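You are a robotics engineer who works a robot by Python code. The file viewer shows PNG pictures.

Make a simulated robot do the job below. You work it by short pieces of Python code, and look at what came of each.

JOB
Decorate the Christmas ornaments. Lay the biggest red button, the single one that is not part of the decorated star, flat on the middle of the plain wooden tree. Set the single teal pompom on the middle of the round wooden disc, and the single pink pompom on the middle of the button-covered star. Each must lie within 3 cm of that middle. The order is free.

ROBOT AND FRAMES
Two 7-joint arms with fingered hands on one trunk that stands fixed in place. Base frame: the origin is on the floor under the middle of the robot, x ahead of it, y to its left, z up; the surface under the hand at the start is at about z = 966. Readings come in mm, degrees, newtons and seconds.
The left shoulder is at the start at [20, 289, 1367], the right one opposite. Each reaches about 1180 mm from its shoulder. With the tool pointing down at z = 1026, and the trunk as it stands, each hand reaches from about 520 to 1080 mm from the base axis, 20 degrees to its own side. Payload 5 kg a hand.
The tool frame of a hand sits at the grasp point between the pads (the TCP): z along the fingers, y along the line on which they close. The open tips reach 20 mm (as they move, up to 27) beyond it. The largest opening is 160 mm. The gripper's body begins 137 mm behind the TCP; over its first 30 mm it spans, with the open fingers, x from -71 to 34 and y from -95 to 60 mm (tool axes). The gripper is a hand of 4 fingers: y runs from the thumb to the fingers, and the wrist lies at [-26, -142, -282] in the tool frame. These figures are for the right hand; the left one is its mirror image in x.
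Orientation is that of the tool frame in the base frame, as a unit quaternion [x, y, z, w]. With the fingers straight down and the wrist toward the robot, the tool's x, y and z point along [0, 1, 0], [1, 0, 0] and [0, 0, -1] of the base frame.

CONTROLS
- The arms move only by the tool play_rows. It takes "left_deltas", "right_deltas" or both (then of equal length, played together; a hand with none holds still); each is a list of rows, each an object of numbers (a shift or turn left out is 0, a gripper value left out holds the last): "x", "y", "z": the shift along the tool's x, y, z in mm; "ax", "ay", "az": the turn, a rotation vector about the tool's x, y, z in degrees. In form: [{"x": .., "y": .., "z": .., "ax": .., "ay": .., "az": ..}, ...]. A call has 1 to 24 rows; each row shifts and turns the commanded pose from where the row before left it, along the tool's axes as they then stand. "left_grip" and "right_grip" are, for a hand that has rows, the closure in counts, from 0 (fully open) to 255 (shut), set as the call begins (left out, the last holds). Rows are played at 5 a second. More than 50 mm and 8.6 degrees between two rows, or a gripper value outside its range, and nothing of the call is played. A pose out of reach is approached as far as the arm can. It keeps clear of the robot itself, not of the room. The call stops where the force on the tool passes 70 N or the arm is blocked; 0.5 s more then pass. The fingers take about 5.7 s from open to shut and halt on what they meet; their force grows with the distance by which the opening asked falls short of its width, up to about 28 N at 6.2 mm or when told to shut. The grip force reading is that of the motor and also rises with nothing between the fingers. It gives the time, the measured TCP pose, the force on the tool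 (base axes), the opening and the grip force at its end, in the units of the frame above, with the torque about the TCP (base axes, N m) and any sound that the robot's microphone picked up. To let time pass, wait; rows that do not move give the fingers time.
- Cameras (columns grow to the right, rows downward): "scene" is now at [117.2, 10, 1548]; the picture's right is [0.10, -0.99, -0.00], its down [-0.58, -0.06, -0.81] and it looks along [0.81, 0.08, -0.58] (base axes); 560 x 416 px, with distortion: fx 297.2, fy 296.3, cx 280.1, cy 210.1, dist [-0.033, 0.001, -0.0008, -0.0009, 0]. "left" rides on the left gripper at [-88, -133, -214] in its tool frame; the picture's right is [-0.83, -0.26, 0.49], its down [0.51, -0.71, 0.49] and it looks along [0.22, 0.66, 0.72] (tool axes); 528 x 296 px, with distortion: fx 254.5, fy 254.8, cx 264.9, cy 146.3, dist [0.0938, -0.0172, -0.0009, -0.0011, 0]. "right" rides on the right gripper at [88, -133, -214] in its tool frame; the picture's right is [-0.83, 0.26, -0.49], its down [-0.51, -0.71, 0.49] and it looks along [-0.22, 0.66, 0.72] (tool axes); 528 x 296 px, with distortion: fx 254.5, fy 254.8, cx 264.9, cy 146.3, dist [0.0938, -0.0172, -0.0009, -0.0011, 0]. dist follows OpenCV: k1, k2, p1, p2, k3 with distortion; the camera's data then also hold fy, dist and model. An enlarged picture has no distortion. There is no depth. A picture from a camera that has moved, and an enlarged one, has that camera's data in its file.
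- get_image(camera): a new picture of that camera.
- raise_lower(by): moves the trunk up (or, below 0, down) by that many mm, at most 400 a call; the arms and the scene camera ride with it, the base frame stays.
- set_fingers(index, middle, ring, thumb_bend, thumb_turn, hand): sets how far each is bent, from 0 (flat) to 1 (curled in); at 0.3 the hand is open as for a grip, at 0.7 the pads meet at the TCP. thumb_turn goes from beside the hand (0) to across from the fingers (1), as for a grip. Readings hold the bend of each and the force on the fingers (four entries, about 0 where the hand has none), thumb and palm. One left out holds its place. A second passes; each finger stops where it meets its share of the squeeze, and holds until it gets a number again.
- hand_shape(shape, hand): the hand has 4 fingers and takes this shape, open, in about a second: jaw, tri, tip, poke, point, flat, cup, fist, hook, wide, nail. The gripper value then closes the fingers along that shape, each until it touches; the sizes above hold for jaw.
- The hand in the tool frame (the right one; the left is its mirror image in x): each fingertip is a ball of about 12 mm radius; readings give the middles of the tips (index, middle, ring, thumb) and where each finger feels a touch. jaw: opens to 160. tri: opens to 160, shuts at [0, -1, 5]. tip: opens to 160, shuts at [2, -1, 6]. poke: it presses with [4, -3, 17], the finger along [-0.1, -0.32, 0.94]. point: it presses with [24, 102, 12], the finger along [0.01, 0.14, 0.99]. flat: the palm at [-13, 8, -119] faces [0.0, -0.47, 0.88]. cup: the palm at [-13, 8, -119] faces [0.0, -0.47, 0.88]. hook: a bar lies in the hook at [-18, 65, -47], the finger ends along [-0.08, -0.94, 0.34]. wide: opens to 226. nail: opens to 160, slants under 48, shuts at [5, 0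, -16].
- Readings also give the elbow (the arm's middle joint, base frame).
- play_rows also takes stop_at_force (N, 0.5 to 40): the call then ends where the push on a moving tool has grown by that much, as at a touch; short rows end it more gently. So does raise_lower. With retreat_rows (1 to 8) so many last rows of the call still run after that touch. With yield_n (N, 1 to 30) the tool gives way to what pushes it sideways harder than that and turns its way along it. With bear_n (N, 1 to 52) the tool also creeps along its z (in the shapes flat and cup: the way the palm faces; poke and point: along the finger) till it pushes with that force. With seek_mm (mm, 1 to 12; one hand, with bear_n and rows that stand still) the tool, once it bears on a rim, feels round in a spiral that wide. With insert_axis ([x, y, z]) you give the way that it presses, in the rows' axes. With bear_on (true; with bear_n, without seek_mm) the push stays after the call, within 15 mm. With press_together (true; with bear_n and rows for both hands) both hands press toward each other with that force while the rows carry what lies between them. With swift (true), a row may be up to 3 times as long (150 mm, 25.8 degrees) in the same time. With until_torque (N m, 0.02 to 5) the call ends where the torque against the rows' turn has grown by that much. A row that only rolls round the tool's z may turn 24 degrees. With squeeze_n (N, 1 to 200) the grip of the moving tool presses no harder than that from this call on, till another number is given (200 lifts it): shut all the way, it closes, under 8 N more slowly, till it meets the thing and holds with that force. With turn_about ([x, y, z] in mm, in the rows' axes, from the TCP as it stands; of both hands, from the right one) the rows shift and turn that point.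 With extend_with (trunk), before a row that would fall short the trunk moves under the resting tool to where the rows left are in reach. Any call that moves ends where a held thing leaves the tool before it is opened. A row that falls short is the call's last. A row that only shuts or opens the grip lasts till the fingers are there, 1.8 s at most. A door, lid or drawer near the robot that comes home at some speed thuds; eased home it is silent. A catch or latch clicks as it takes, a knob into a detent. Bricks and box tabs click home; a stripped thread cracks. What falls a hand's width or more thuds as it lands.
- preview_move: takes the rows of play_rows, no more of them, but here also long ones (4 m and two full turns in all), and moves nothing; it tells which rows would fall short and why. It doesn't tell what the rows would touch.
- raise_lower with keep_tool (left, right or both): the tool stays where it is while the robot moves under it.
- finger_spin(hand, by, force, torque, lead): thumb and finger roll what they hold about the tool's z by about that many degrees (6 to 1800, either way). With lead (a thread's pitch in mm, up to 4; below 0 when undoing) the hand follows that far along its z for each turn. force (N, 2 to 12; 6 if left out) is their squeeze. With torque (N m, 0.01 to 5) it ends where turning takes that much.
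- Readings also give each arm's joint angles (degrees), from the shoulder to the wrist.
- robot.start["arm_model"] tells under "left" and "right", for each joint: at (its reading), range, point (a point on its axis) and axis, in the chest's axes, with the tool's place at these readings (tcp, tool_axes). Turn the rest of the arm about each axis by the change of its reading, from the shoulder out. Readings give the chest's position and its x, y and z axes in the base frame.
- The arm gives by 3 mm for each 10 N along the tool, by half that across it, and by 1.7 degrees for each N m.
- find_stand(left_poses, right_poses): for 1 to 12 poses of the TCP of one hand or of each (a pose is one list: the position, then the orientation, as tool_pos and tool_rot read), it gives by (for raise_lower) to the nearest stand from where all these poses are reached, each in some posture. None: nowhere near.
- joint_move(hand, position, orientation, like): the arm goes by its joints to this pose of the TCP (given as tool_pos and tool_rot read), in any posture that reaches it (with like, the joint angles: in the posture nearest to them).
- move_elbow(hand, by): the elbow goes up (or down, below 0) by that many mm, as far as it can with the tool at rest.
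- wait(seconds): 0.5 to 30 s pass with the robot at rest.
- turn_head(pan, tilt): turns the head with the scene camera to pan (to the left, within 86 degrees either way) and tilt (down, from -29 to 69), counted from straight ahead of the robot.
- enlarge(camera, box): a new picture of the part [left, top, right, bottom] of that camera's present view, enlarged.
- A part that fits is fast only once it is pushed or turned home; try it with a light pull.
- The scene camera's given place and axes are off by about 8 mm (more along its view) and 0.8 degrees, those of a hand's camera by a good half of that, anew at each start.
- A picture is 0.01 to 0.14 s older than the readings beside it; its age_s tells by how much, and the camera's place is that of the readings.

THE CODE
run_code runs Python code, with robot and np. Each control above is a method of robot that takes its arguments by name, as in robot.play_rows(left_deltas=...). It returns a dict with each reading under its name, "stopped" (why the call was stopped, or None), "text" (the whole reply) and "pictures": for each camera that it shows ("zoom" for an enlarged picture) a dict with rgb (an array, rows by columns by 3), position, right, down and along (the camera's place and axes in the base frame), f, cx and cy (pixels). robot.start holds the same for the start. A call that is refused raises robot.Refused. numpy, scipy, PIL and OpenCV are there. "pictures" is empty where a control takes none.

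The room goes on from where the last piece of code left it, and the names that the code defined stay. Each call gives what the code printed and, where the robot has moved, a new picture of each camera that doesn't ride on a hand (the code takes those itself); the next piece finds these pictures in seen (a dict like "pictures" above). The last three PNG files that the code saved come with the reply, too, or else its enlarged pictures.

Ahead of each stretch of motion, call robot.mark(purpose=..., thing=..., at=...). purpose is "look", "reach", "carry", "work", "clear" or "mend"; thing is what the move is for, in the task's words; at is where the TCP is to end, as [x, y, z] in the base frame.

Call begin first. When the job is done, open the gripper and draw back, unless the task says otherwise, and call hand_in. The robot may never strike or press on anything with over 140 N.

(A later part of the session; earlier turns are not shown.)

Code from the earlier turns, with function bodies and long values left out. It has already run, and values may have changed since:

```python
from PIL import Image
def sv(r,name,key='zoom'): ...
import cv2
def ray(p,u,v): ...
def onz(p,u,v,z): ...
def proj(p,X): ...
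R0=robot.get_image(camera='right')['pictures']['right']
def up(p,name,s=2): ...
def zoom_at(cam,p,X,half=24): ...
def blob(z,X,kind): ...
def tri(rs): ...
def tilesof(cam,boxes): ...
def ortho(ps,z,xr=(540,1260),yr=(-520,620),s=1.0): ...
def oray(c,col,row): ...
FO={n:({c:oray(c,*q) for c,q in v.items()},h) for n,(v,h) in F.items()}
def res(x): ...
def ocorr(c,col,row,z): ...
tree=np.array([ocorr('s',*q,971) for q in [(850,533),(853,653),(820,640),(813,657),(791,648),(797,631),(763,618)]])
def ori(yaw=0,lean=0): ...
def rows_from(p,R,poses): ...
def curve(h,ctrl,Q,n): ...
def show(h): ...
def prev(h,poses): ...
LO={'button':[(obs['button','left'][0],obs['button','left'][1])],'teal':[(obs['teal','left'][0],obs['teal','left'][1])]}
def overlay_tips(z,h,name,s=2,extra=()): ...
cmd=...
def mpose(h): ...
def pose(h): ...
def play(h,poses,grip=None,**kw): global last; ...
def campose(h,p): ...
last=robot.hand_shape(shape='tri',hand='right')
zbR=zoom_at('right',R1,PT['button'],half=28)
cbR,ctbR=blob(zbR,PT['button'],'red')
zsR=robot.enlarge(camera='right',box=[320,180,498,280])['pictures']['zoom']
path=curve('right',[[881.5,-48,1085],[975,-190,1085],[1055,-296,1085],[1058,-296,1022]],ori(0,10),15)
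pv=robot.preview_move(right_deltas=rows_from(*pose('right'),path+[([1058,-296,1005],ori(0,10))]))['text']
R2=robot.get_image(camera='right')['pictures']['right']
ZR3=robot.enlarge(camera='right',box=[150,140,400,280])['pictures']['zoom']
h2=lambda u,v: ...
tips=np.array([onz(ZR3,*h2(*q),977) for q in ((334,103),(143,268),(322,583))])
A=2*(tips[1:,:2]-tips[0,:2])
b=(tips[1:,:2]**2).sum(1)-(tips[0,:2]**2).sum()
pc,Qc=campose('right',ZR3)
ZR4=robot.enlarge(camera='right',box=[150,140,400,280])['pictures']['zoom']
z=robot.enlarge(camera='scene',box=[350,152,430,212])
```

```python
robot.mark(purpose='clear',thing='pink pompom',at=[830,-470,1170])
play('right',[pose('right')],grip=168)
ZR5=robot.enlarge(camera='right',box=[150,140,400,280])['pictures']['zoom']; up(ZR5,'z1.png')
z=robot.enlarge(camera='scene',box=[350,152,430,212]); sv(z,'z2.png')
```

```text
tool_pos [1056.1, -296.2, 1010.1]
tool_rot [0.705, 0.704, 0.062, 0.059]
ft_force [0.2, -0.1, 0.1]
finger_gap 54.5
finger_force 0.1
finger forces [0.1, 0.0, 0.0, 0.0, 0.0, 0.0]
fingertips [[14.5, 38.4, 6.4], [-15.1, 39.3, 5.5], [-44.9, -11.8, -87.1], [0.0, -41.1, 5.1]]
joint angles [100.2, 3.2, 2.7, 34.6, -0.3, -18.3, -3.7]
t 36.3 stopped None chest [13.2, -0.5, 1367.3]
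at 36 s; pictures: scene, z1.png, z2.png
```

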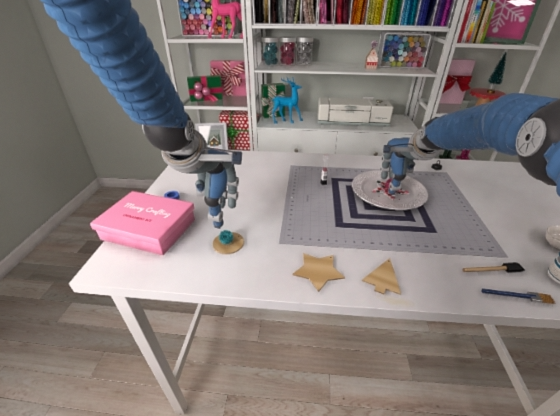

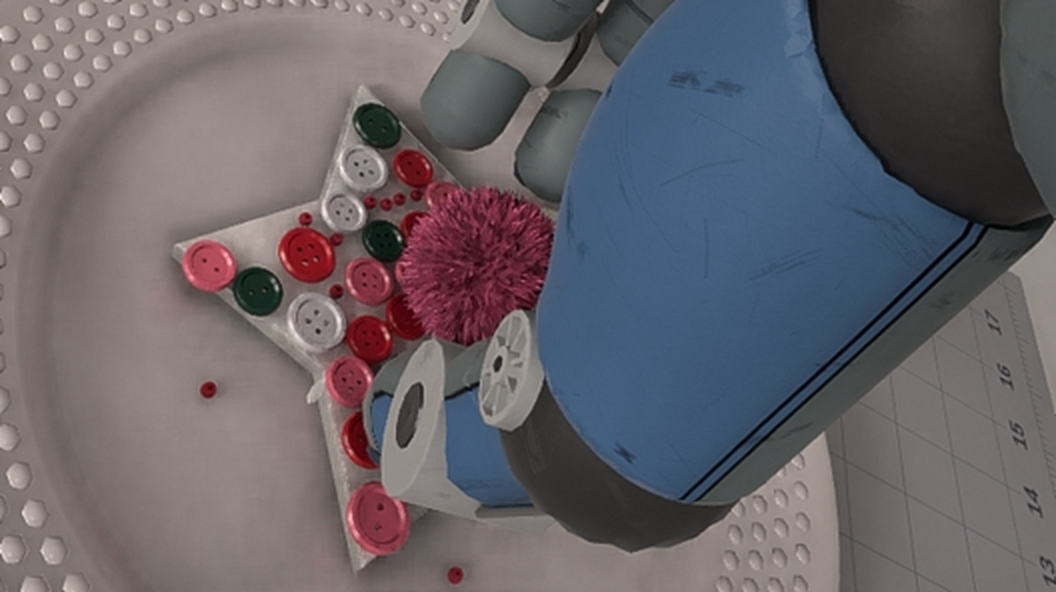

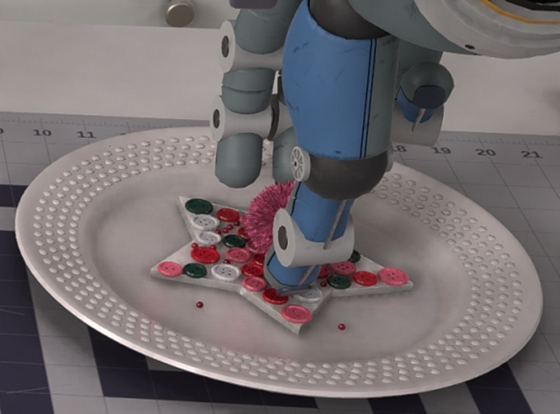

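```python
p,Q=pose('right')
path=curve('right',[p+Q.apply([0,0,-70]),p+Q.apply([0,0,-120]),[920,-400,1165],[830,-470,1170]],ori(0,0),16)
print(np.array([q for q,_ in path[:6]]))
pv=robot.preview_move(right_deltas=rows_from(*pose('right'),path))['text']; print(pv)
assert pv.startswith('every row')
play('right',path,grip=0)
z=robot.enlarge(camera='scene',box=[350,152,430,212]); sv(z,'z2.png')
R3=robot.get_image(camera='right')['pictures']['right']
ZR6=zoom_at('right',R3,[1062,-295,985],half=40); up(ZR6,'z1.png')
print(tri([ray(a,*b) for a,b in LO['button']]),onz(zbR,*cbR,968),tri([ray(a,*b) for a,b in LO['button']]+[ray(zbR,*cbR)]))
for a,b in LO['button']: print(onz(a,*b,964))
```

```text
[[1057.41 -296.83 1014.9 ]
 [1055.2  -296.98 1027.04]
 [1051.25 -297.87 1044.76]
 [1044.01 -301.16 1066.37]
 [1031.46 -309.12 1088.82]
 [1013.43 -322.34 1108.74]]
every row is in reach
right fingertips at the last pose, as now bent (base frame): [[866.0, -453.0, 1163.0], [866.0, -483.0, 1164.0], [816.0, -513.0, 1257.0], [786.0, -468.0, 1164.0]]
tool_pos [827.3, -468.3, 1169.9]
tool_rot [0.709, 0.706, -0.001, 0.002]
ft_force [0.6, -1.0, -0.2]
finger_gap 152.0
finger_force 0.1
finger forces [0.0, 0.1, 0.1, 0.0, 0.1, 0.0]
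fingertips [[14.8, 89.9, 5.9], [-15.0, 91.8, 5.1], [-44.9, -11.8, -87.1], [-0.2, -94.4, 2.9]]
joint angles [140.0, 20.2, -2.7, 83.4, -6.2, -18.2, -14.5]
t 40.6 stopped None chest [12.3, -1.4, 1366.5]
(array([992.44, 256.16, 966.9 ]), [np.float64(0.15215874035995364), np.float64(1.2176325999324946), np.float64(0.4772369509721279), np.float64(1.1966924086341024)]) [1000.18  252.12  968.  ] (array([1002.13,  257.92,  959.55]), [np.float64(2.275540080868763), np.float64(2.3027121587359005), np.float64(1.0831363496344402), np.float64(2.5044311993847215), np.float64(4.34610864646522)])
[995.45 256.16 964.  ]
[995.25 255.66 964.  ]
[996.32 257.43 964.  ]
[995.79 258.42 964.  ]
at 43 s; pictures: scene, z2.png, z1.png
```

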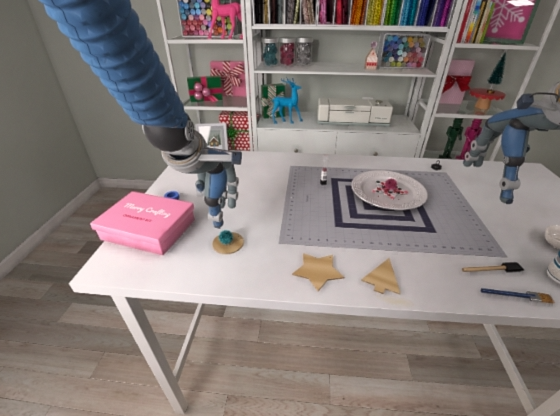

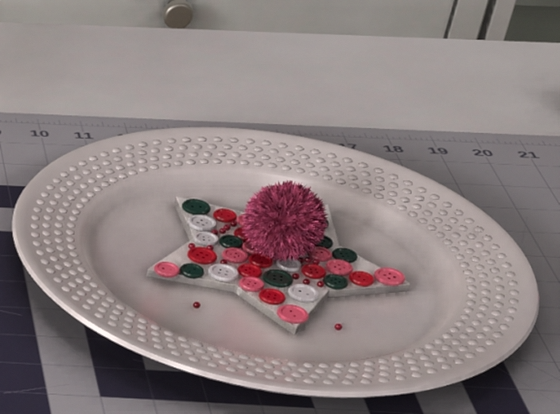

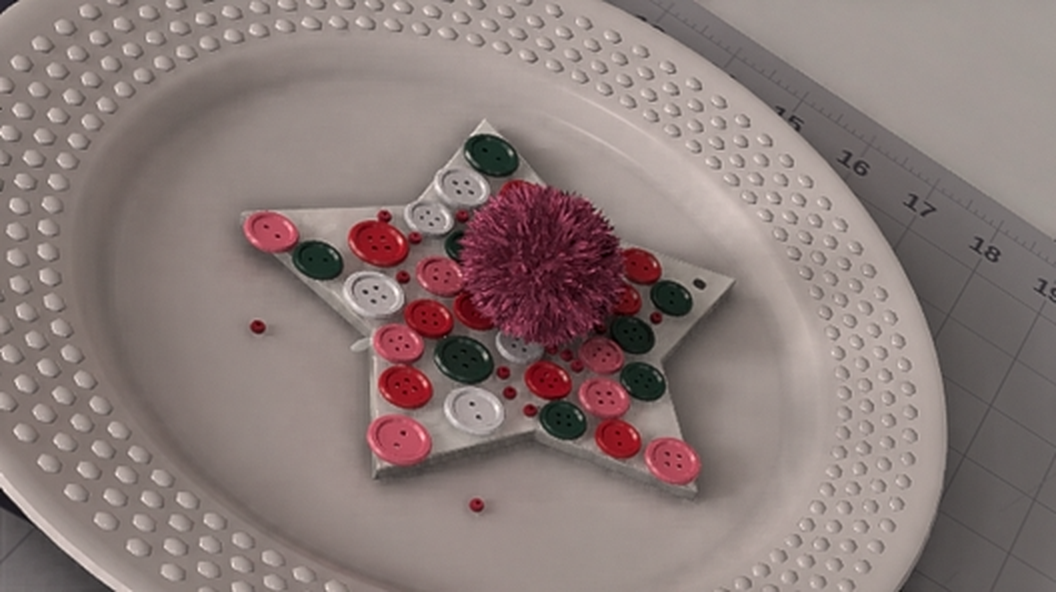

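```python
robot.mark(purpose='reach',thing='biggest red button',at=[998,258,968])
last=robot.hand_shape(shape='nail',hand='left'); print(last['left_fingertips'],last['left_tool_pos'])
path=curve('left',[[900,245,1075],[998,258,1060],[998,258,995]],ori(0,0),21)
play('left',path,grip=210)
L5=robot.get_image(camera='left')['pictures']['left']; up(L5,'l.png')
ZT5=robot.enlarge(camera='left',box=[180,150,358,250])['pictures']['zoom']; overlay_tips(ZT5,'left','tips.png'); print(campose('left',ZT5)[0])
z=robot.enlarge(camera='scene',box=[200,155,275,211]); sv(z,'z2.png')
```

```text
[[-0.8, 89.5, 5.3], [15.9, -5.2, -68.6], [44.1, -10.6, -86.9], [0.5, -92.2, 2.6]] [744.6, 222.1, 1076.4]
tool_pos [997.8, 258.9, 995.0]
tool_rot [0.708, 0.707, 0.0, -0.001]
ft_force [0.2, 0.9, -0.2]
finger_gap 29.8
finger_force 0.1
finger forces [0.0, 0.1, 0.0, 0.1, 0.0, 0.0]
fingertips [[-3.9, 25.9, -15.3], [16.6, -5.0, -74.3], [44.1, -10.6, -86.9], [-2.6, -28.0, -17.3]]
joint angles [104.7, 0.1, 0.6, 42.4, -1.3, -24.7, 0.8]
t 49.6 stopped None chest [12.6, -1.3, 1365.7]
[999.33 259.45 994.28]
at 52 s; pictures: scene, l.png, tips.png, z2.png
```

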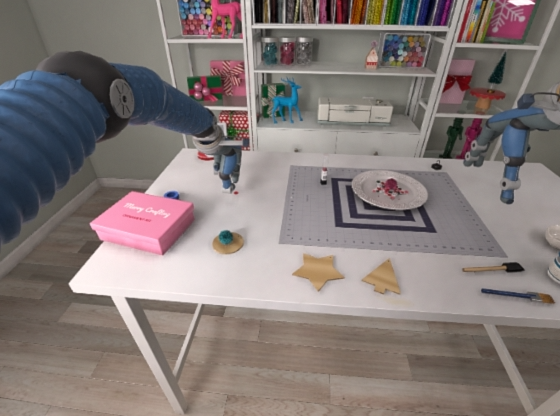

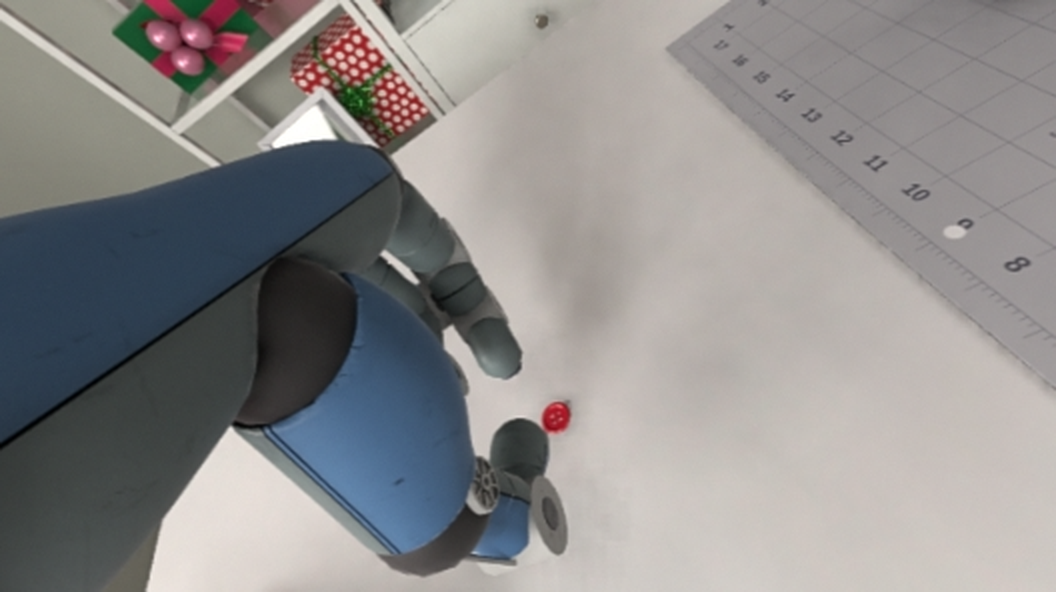

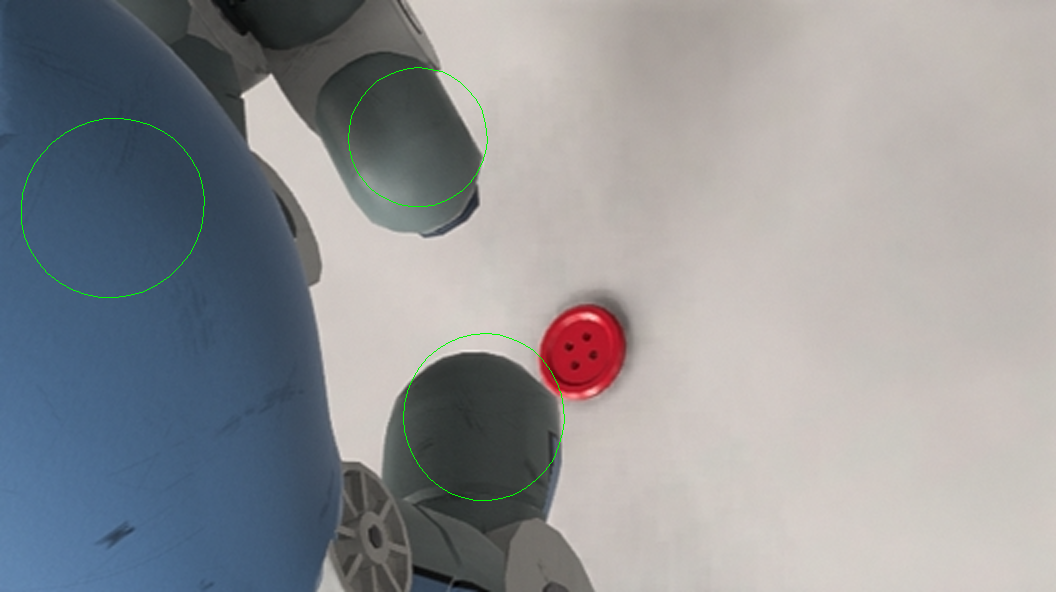

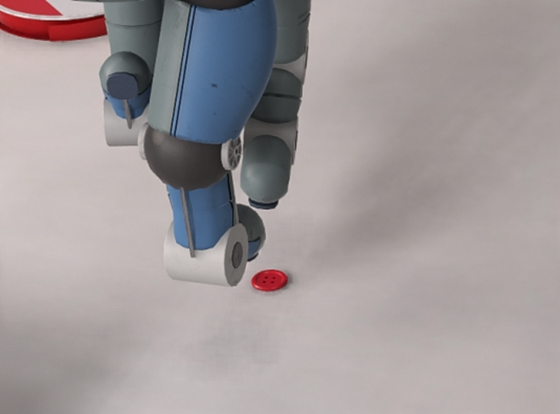

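```python
def overlay2(z,P,tips,name,s=2):
    p,R=P; im=cv2.resize(z['rgb'],None,fx=s,fy=s,interpolation=cv2.INTER_CUBIC)
    for t in tips:
        X=p+R.apply(t); rad=12
        d=X-z['position']; d/=np.linalg.norm(d); a=np.cross(d,[0,0,1]); a/=np.linalg.norm(a); b=np.cross(d,a)
        pts=np.array([proj(z,X+rad*(np.cos(t)*a+np.sin(t)*b)) for t in np.linspace(0,2*np.pi,60)])
        cv2.polylines(im,[np.round((pts+.5)*s-.5).astype(np.int32)],True,(0,255,0),1)
        print(name,(proj(z,X)+.5)*s-.5,np.ptp(pts,axis=0)*s/24)
    Image.fromarray(im).save(name)
ZA=robot.enlarge(camera='left',box=[190,155,340,239])['pictures']['zoom']
ZB=robot.enlarge(camera='scene',box=[214,169,254,199])['pictures']['zoom']
P5=campose('left',ZA); tp=[last['left_fingertips'][0],last['left_fingertips'][3]]
overlay2(ZA,P5,tp,'a.png'); overlay2(ZB,P5,tp,'b.png')
cA,ctA=blob(ZA,[996,256,966],'red'); cB,ctB=blob(ZB,[1012,262,968],'red'); print(cA*2,cB*2)
print(onz(ZA,*cA,964),onz(ZA,*cA,967.5),P5[0],P5[1].as_quat())
```

```text
a.png [417.18 127.02] [6.78 6.81]
a.png [493.79 453.47] [7.85 8.16]
b.png [656.91 339.07] [7.73 7.69]
b.png [552.31 540.51] [8.08 8.01]
[618.98 381.17] [613.75 658.  ]
[997.56 254.   964.  ] [995.68 252.8  967.5 ] [999.32 259.43 994.17] [ 0.71  0.71 -0.   -0.  ]
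at 54 s; pictures: a.png, b.png
```

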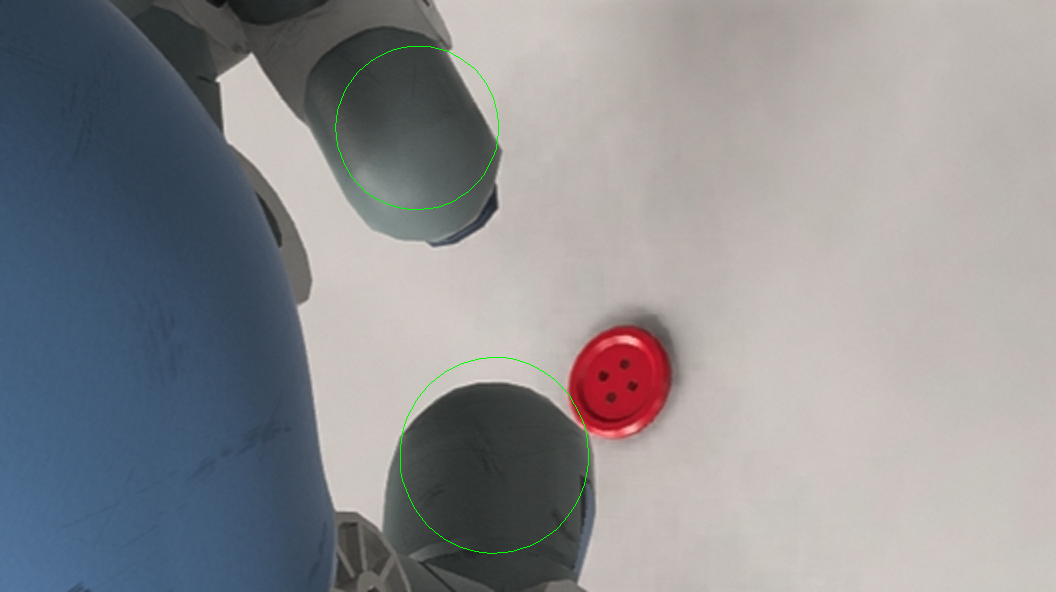

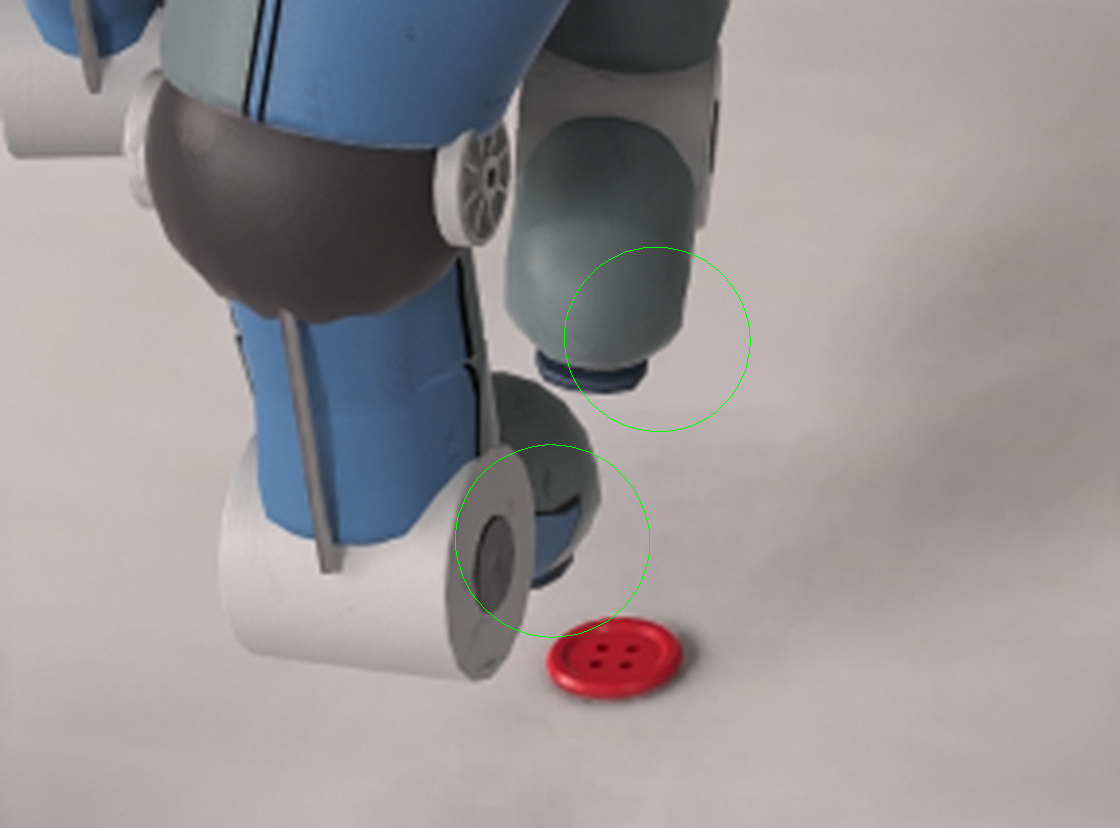

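```python
def cray(z,uv,off):
    o,d=ray(z,*uv); return o-off[0]*z['right']-off[1]*z['down'],d
rA=cray(ZA,cA,(-0.2,4.1)); rB=cray(ZB,cB,(-7,-8.5))
X,e=tri([rA,rB]); print(X,e,'tool',P5[1].inv().apply(X-P5[0]))
for zz in (966,967.5,969,971):
    print(zz,[P5[1].inv().apply(o+d*(zz-o[2])/d[2]-P5[0]) for o,d in (rA,rB)])
I,e1=tri([ray(ZA,*h2(417,160)),ray(ZB,*h2(597,277))]); T,e2=tri([ray(ZA,*h2(491,480)),ray(ZB,*h2(503,469))]); B,e3=tri([ray(ZA,*cA),ray(ZB,*cB)])
print(I,T,B,B-(I+T)/2,e1,e2,e3)
```

```text
[1000.58  252.21  965.65] [np.float64(0.34319259996298823), np.float64(0.34319259996292906)] tool [-7.24  1.32 28.51]
966 [array([-7.72,  1.11, 28.16]), array([-7.02,  0.9 , 28.16])]
967.5 [array([-8.24,  0.29, 26.66]), array([-7.68, -1.41, 26.67])]
969 [array([-8.75, -0.52, 25.17]), array([-8.33, -3.72, 25.18])]
971 [array([-9.44, -1.61, 23.17]), array([-9.2 , -6.8 , 23.18])]
[1006.98  253.66 1027.49] [ 961.19  255.53 1026.46] [987.5  251.38 983.08] [  3.42  -3.22 -43.9 ] [np.float64(4.1916090757148385), np.float64(4.191609075714888)] [np.float64(3.7745992116906906), np.float64(3.7745992116908704)] [np.float64(3.749452362675764), np.float64(3.7494523626755347)]
at 54 s; pictures: none, as the robot has not moved
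```

```python
play('left',curve('left',[[999.8,254.3,984],[999.8,254.3,970]],ori(0,0),5))
ZA2=robot.enlarge(camera='left',box=[190,155,340,239])['pictures']['zoom']
ZB2=robot.enlarge(camera='scene',box=[214,171,254,201])['pictures']['zoom']
P6=campose('left',ZA2); tp=[last['left_fingertips'][0],last['left_fingertips'][3]]
overlay2(ZA2,P6,tp,'a.png'); overlay2(ZB2,P6,tp,'b.png'); print(P6[0])
```

```text
tool_pos [998.2, 255.1, 970.6]
tool_rot [0.708, 0.707, 0.0, -0.001]
ft_force [0.1, 0.1, 0.2]
finger_gap 29.8
finger_force 0.0
finger forces [0.1, 0.0, 0.1, 0.0, 0.0, 0.0]
fingertips [[-3.9, 25.9, -15.3], [16.6, -5.0, -74.3], [44.1, -10.6, -86.9], [-2.6, -28.0, -17.3]]
joint angles [102.2, -0.2, 0.5, 40.7, -1.3, -24.0, 1.1]
t 57.9 stopped None chest [12.6, -1.2, 1365.8]
a.png [417.11 127.01] [6.78 6.81]
a.png [493.74 453.49] [7.85 8.16]
b.png [691.76 442.36] [7.64 7.59]
b.png [589.89 648.93] [7.98 7.9 ]
[998.28 256.59 971.02]
at 59 s; pictures: scene, a.png, b.png
```

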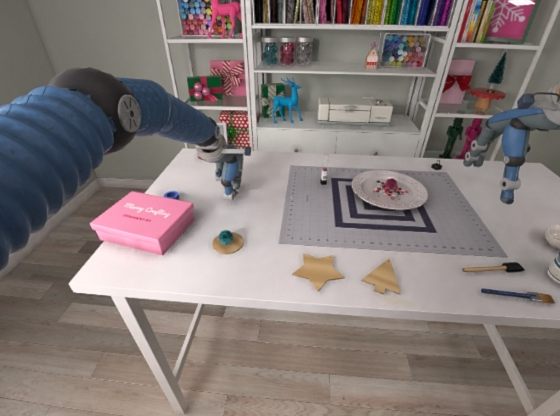

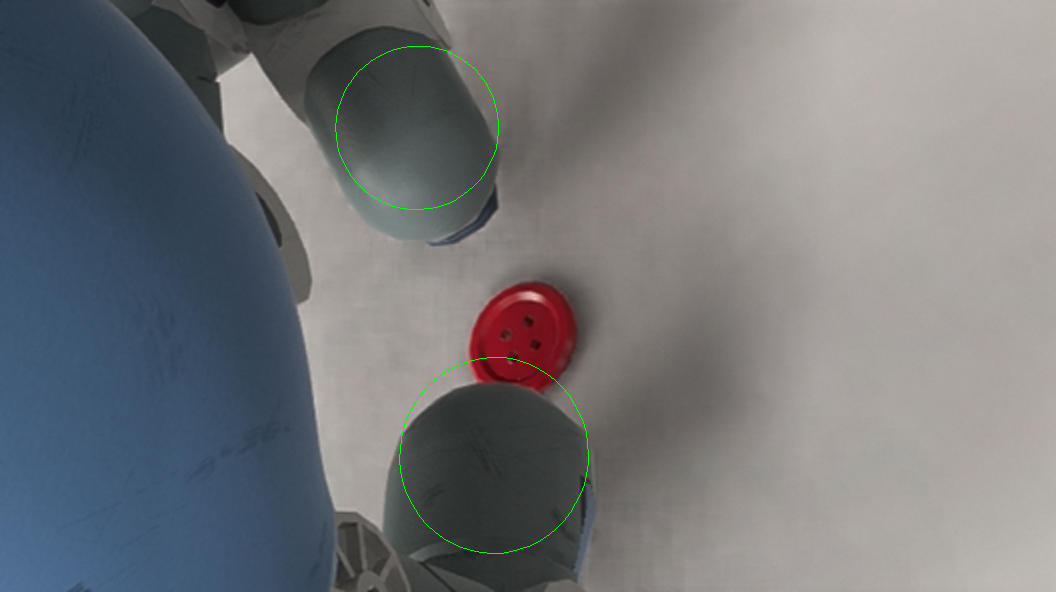

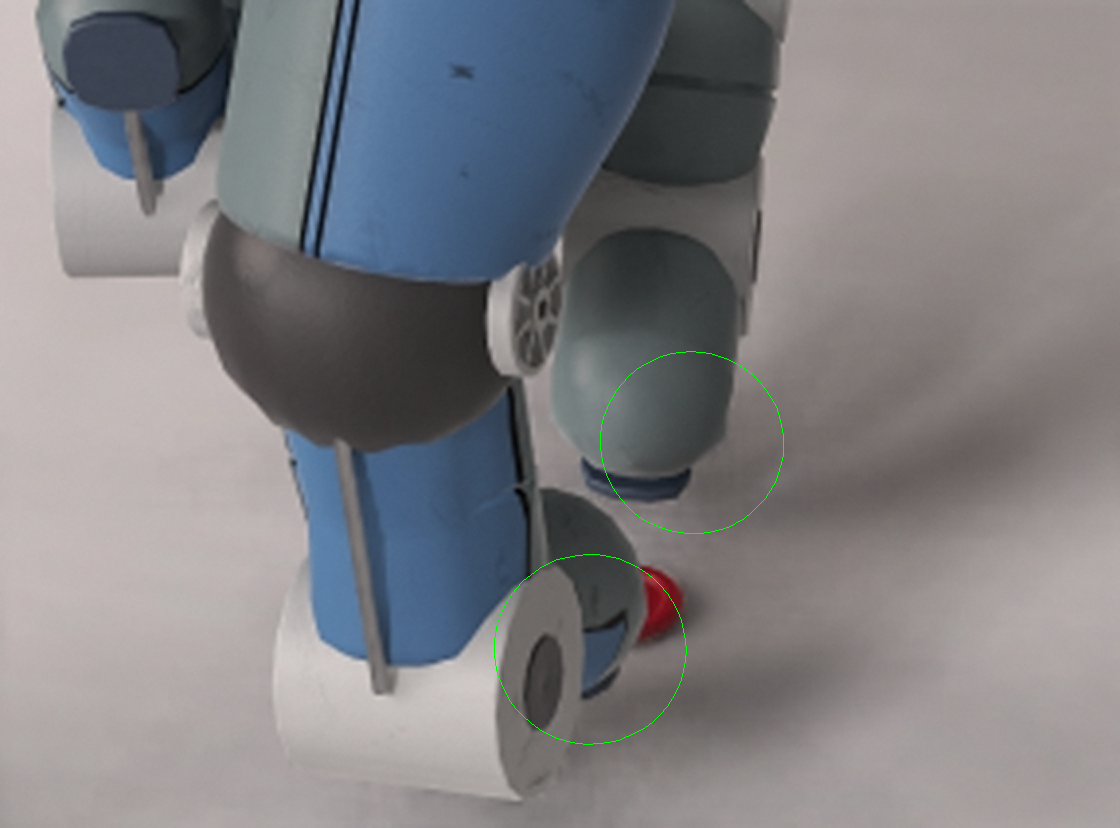

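```python
rA=cray(ZA2,h2(523,338),(-0.2,4.1)); rB=cray(ZB2,h2(615,604),(-5.9,-7.9))
X,e=tri([rA,rB]); print(X,e,'tool',P6[1].inv().apply(X-P6[0]))
for zz in (964.5,966,967.5,969):
    print(zz,[P6[1].inv().apply(o+d*(zz-o[2])/d[2]-P6[0]) for o,d in (rA,rB)])
```

```text
[1000.15  253.04  966.71] [np.float64(0.32426441311466425), np.float64(0.3242644131146015)] tool [-3.56  1.87  4.31]
964.5 [array([-3.03,  3.15,  6.52]), array([-2.25,  5.43,  6.52])]
966 [array([-3.63,  2.24,  5.02]), array([-2.9 ,  3.12,  5.02])]
967.5 [array([-4.22,  1.33,  3.52]), array([-3.55,  0.82,  3.52])]
969 [array([-4.82,  0.42,  2.02]), array([-4.2 , -1.49,  2.02])]
at 59 s; pictures: none, as the robot has not moved
```

```python
last=robot.play_rows(left_deltas=[{'y':1.8,'z':2}]+[{'z':0}]*6,bear_n=3); show('left'); print(last.get('left_mean force'),last.get('left_touch'))
ff=last['left_finger forces']
if last['left_ft_force'][2]>1.2 or ff[0]+ff[4]>1.2:
    last=robot.play_rows(left_deltas=[{'z':0}]*7,left_grip=255,squeeze_n=5,bear_n=3); show('left'); print(last.get('left_mean force'),last.get('left_touch'))
cmd['left']=mpose('left')
ZA3=robot.enlarge(camera='left',box=[190,155,340,239])['pictures']['zoom']; up(ZA3,'a.png')
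ZB3=robot.enlarge(camera='scene',box=[214,171,254,201])['pictures']['zoom']; up(ZB3,'b.png')
```

```text
tool_pos [1000.4, 254.7, 962.7]
tool_rot [0.708, 0.707, 0.001, 0.001]
ft_force [-0.2, 0.4, 4.5]
finger_gap 28.9
finger_force 0.2
finger forces [3.6, 0.1, 0.0, 0.0, 0.0, 0.0]
fingertips [[-3.9, 26.4, -16.1], [16.6, -5.0, -74.3], [44.1, -10.6, -86.9], [-2.6, -28.0, -17.3]]
joint angles [100.9, -0.2, 0.6, 39.1, -1.2, -24.1, 1.1]
t 63.2 stopped None chest [12.1, -1.4, 1365.8]
[-0.11, -0.01, 1.45] [[-11.2, 20.0, -2.6], None, None, None]
tool_pos [1000.6, 255.7, 964.5]
tool_rot [0.708, 0.707, 0.0, 0.001]
ft_force [0.8, 1.0, 2.0]
finger_gap 5.9
finger_force 4.8
finger forces [7.8, 0.0, 0.0, 0.0, 5.5, 0.0]
fingertips [[-7.1, 14.8, -15.4], [15.0, -4.4, -90.2], [44.7, -8.2, -100.8], [-3.4, -18.5, -17.4]]
joint angles [101.1, -0.3, 0.5, 39.3, -1.3, -24.2, 1.1]
t 66.1 stopped None chest [12.3, -1.3, 1365.8]
[0.38, 0.31, 2.62] [[-10.2, 7.1, -2.9], None, None, [-7.4, -11.3, -3.9]]
at 68 s; pictures: scene, a.png, b.png
```

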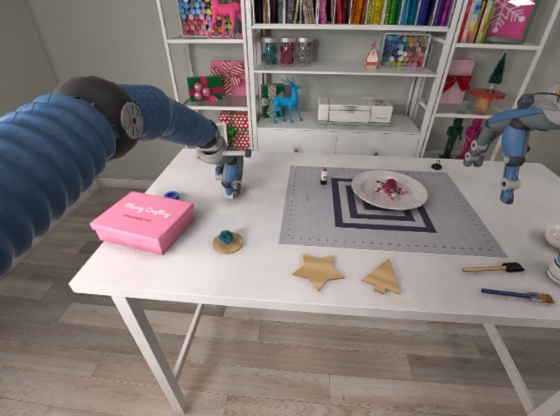

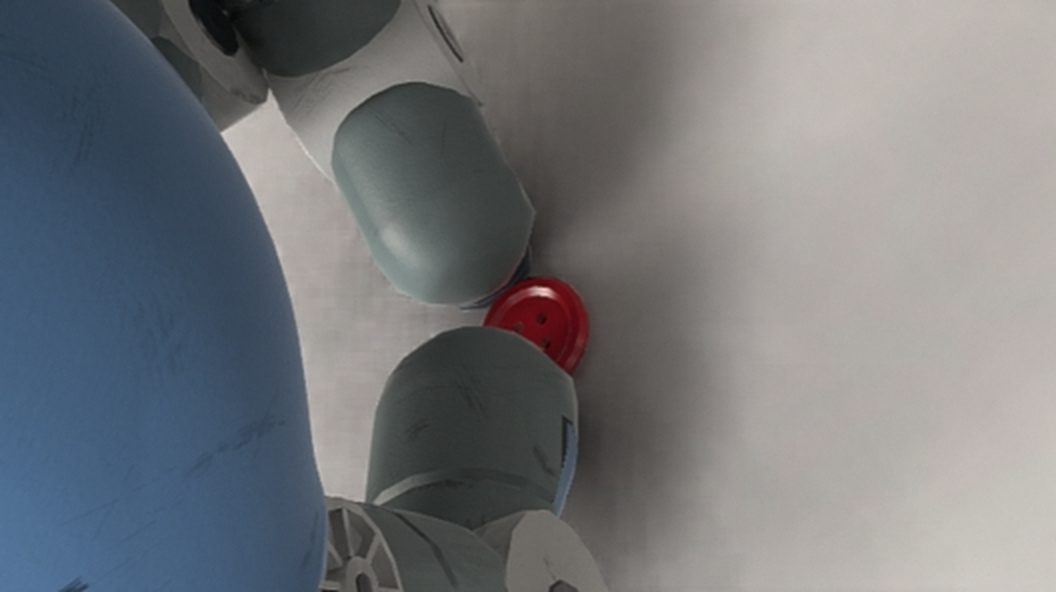

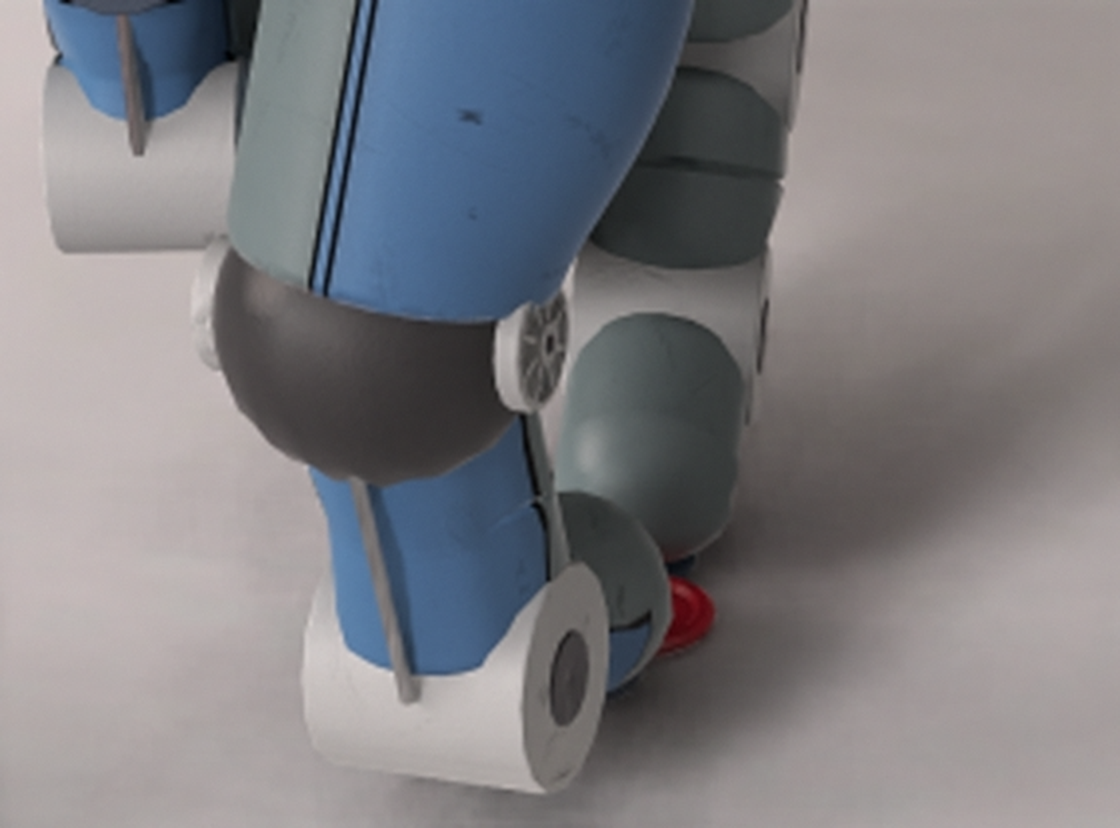

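```python
grasp_btn=(mpose('left'),campose('left',ZA3))
robot.mark(purpose='carry',thing='biggest red button',at=[653,-196,970])
p,Q=pose('left')
play('left',[(p+[0,0,d],Q) for d in (4,12,20,28,36)]); print(last.get('left_touch'))
ZA4=robot.enlarge(camera='left',box=[190,155,340,239])['pictures']['zoom']; up(ZA4,'a.png')
ZB4=robot.enlarge(camera='scene',box=[214,167,254,197])['pictures']['zoom']; up(ZB4,'b.png')
```

```text
tool_pos [1000.4, 254.3, 998.8]
tool_rot [0.708, 0.707, 0.0, -0.001]
ft_force [0.0, -0.4, -0.2]
finger_gap 5.1
finger_force 3.0
finger forces [3.0, 0.1, 0.0, 0.0, 3.2, 0.0]
fingertips [[-5.9, 13.5, -13.8], [14.8, -4.8, -84.8], [45.4, -9.6, -96.4], [-3.9, -18.2, -17.6]]
joint angles [104.5, -0.3, 0.5, 41.4, -1.3, -25.6, 1.1]
t 69.8 stopped None chest [12.5, -1.4, 1365.7]
[[-7.3, 6.9, -2.7], None, None, [-6.1, -9.4, -4.7]]
at 71 s; pictures: scene, a.png, b.png
```

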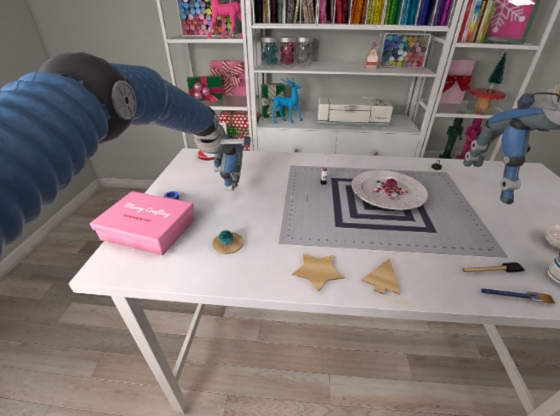

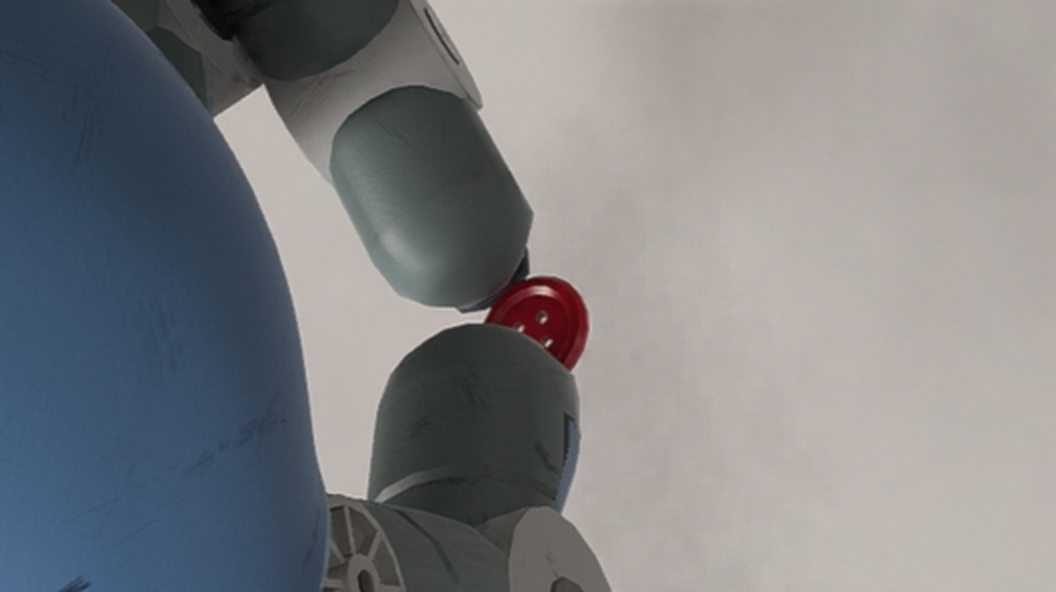

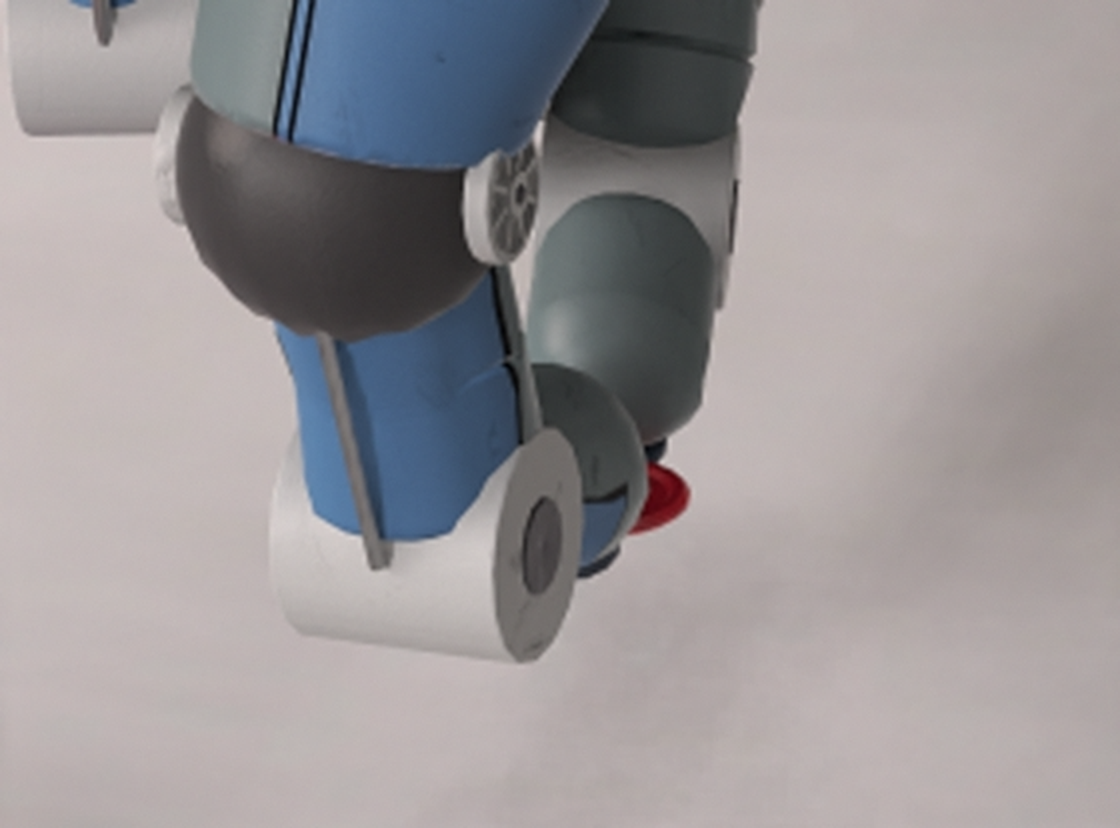

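```python
ZTree0=robot.enlarge(camera='scene',box=[345,248,420,304])['pictures']['zoom']
path=curve('left',[[970,215,1045],[680,-160,1050],[652,-198,1035],[652,-198,984]],ori(-35,0),24)
pv=robot.preview_move(left_deltas=rows_from(*pose('left'),path))['text']; print(pv)
assert pv.startswith('every row')
play('left',path); print(last.get('left_touch'))
ZA5=robot.enlarge(camera='left',box=[150,130,418,280])['pictures']['zoom']; up(ZA5,'a.png')
ZB5=robot.enlarge(camera='scene',box=[335,235,430,306])['pictures']['zoom']; up(ZB5,'b.png')
```

```text
every row is in reach
left fingertips at the last pose, as now bent (base frame): [[660.0, -213.0, 996.0], [657.0, -184.0, 1065.0], [671.0, -157.0, 1077.0], [635.0, -191.0, 998.0]]
tool_pos [652.0, -198.8, 979.8]
tool_rot [0.887, 0.462, -0.001, 0.001]
ft_force [0.1, 0.0, 0.4]
finger_gap 3.9
finger_force 2.5
finger forces [3.7, 0.0, 0.1, 0.0, 3.8, 0.0]
fingertips [[-7.3, 14.2, -13.9], [14.8, -4.8, -84.8], [45.4, -9.6, -96.4], [-4.2, -18.5, -16.3]]
joint angles [122.0, -14.9, 36.7, 91.2, -111.2, -18.1, 95.5]
t 80.8 stopped None chest [10.7, -4.7, 1367.5]
[[-7.9, 5.4, -2.6], None, None, [-6.2, -11.1, -3.5]]
at 82 s; pictures: scene, a.png, b.png
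```

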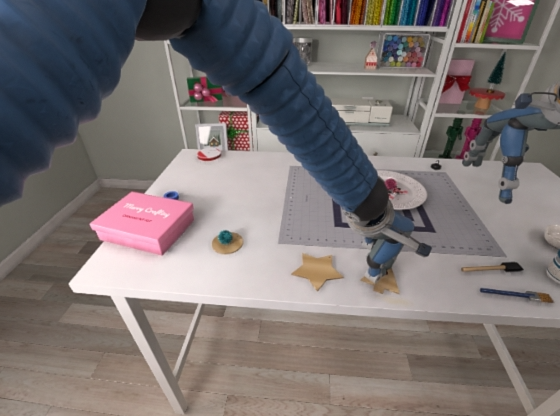

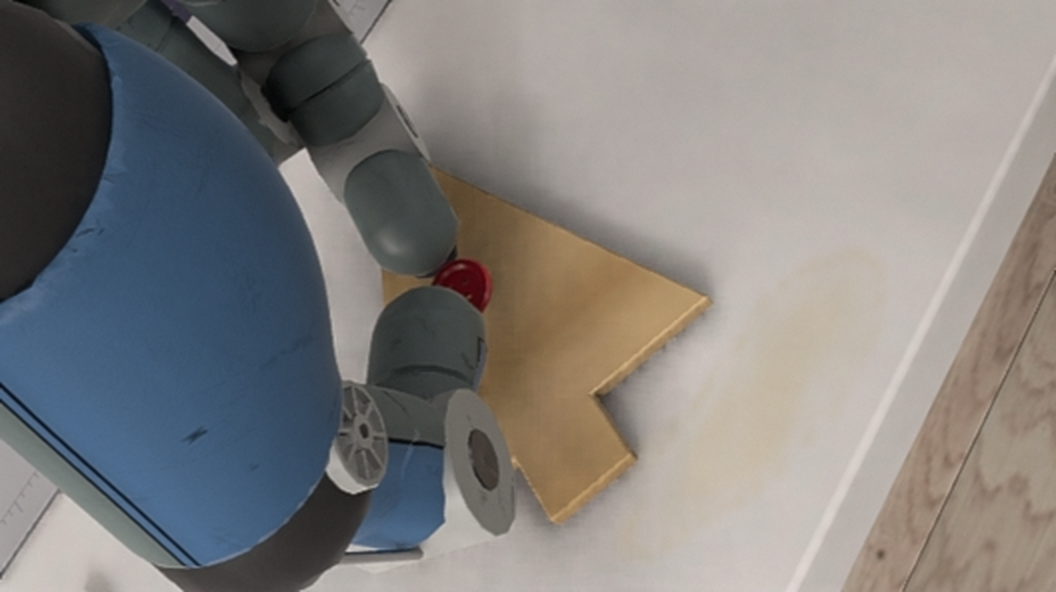

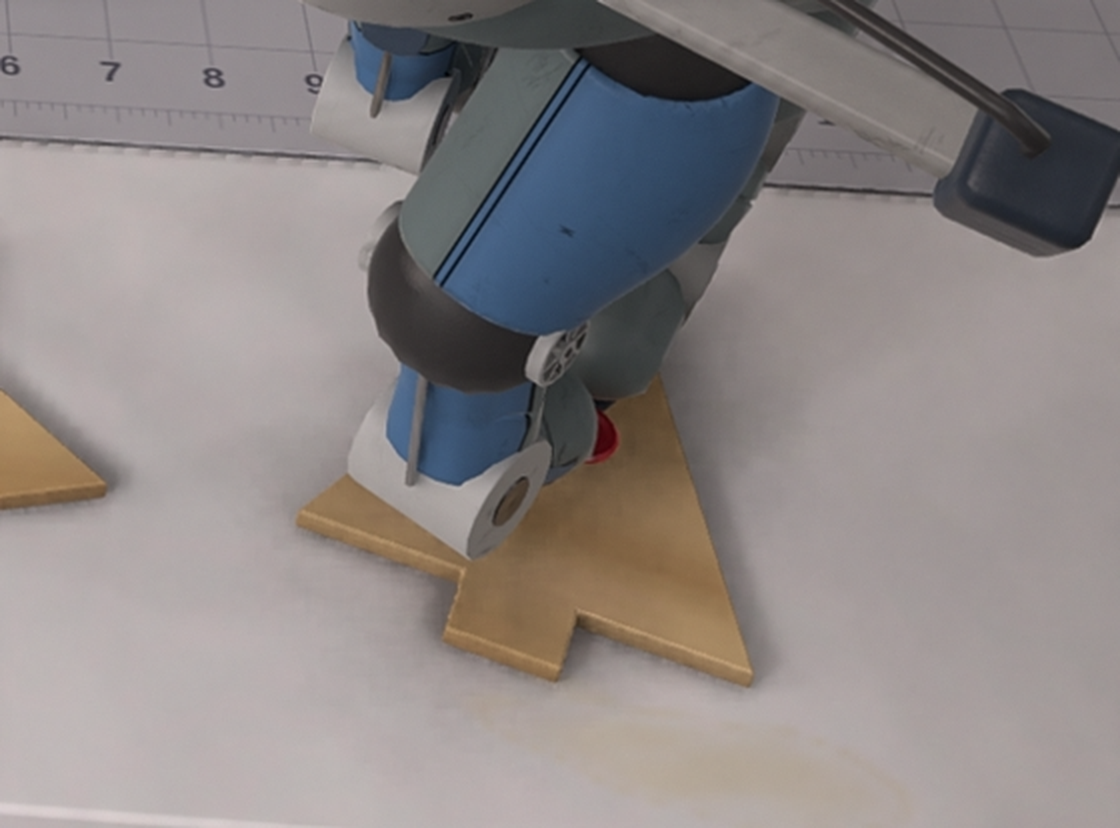

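```python
P7=campose('left',ZA5); print(P7[0])
def conz(z,uv,zz,off=(-0.2,4.1)):
    o,d=cray(z,uv,off); return o+d*(zz-o[2])/d[2]
C=np.array([conz(ZA5,h2(*q),971) for q in ((706,294),(594,392),(633,455),(553,518))]); print(C, C-tree[1:5])
sh=(C-tree[1:5]).mean(0)
print('centroid',np.array([642.9,-199.8])+sh[:2],'axis mid',np.array([654.5,-204.9])+sh[:2],'button',conz(ZA5,h2(463,290),P7[0][2]+4.5))
```

```text
[ 653.7  -199.44  981.95]
[[ 596.32 -234.41  971.  ]
 [ 608.28 -201.77  971.  ]
 [ 592.62 -194.82  971.  ]
 [ 601.59 -173.6   971.  ]] [[ 1.02 -2.99  0.  ]
 [ 0.12 -2.85  0.  ]
 [ 1.12 -2.84  0.  ]
 [ 1.18 -3.28  0.  ]]
centroid [ 643.76 -202.79] axis mid [ 655.36 -207.89] button [ 644.29 -205.13  986.45]
at 82 s; pictures: none, as the robot has not moved
```

```python
Q=ori(-35,0)
play('left',[([654,-198,981],Q),([655.5,-198,978],Q)]+[([655.5,-198,zz],Q) for zz in (976,974.5,973.5,972.5,971.5,970.5,969.5,968.5,967.5,966.5,965.5)],stop_at_force=1.5); print(last.get('left_touch'))
ZA6=robot.enlarge(camera='left',box=[150,130,418,280])['pictures']['zoom']; up(ZA6,'a.png'); print(campose('left',ZA6)[0])
ZB6=robot.enlarge(camera='scene',box=[345,248,420,304])['pictures']['zoom']; up(ZB6,'b.png')
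```

```text
tool_pos [657.0, -199.4, 970.6]
tool_rot [0.887, 0.462, -0.002, -0.001]
ft_force [0.5, 0.9, -0.3]
finger_gap 4.3
finger_force 3.1
finger forces [3.6, 0.1, 0.0, 0.1, 3.7, 0.0]
fingertips [[-6.8, 13.5, -15.2], [14.9, -4.7, -83.7], [45.3, -9.4, -95.8], [-2.9, -20.0, -15.8]]
joint angles [117.7, -11.5, 40.5, 90.0, -111.0, -22.6, 89.9]
t 86.7 stopped stopped in row 9 (left hand): the force on the tool changed by as much as was asked; the commanded pose now lies on the row's line, as far along as the tool got chest [11.0, -4.7, 1367.5]
[[-8.5, 6.3, -2.2], None, None, [-6.0, -11.0, -2.1]]
[ 657.33 -198.62  970.82]
at 88 s; pictures: scene, a.png, b.png
```

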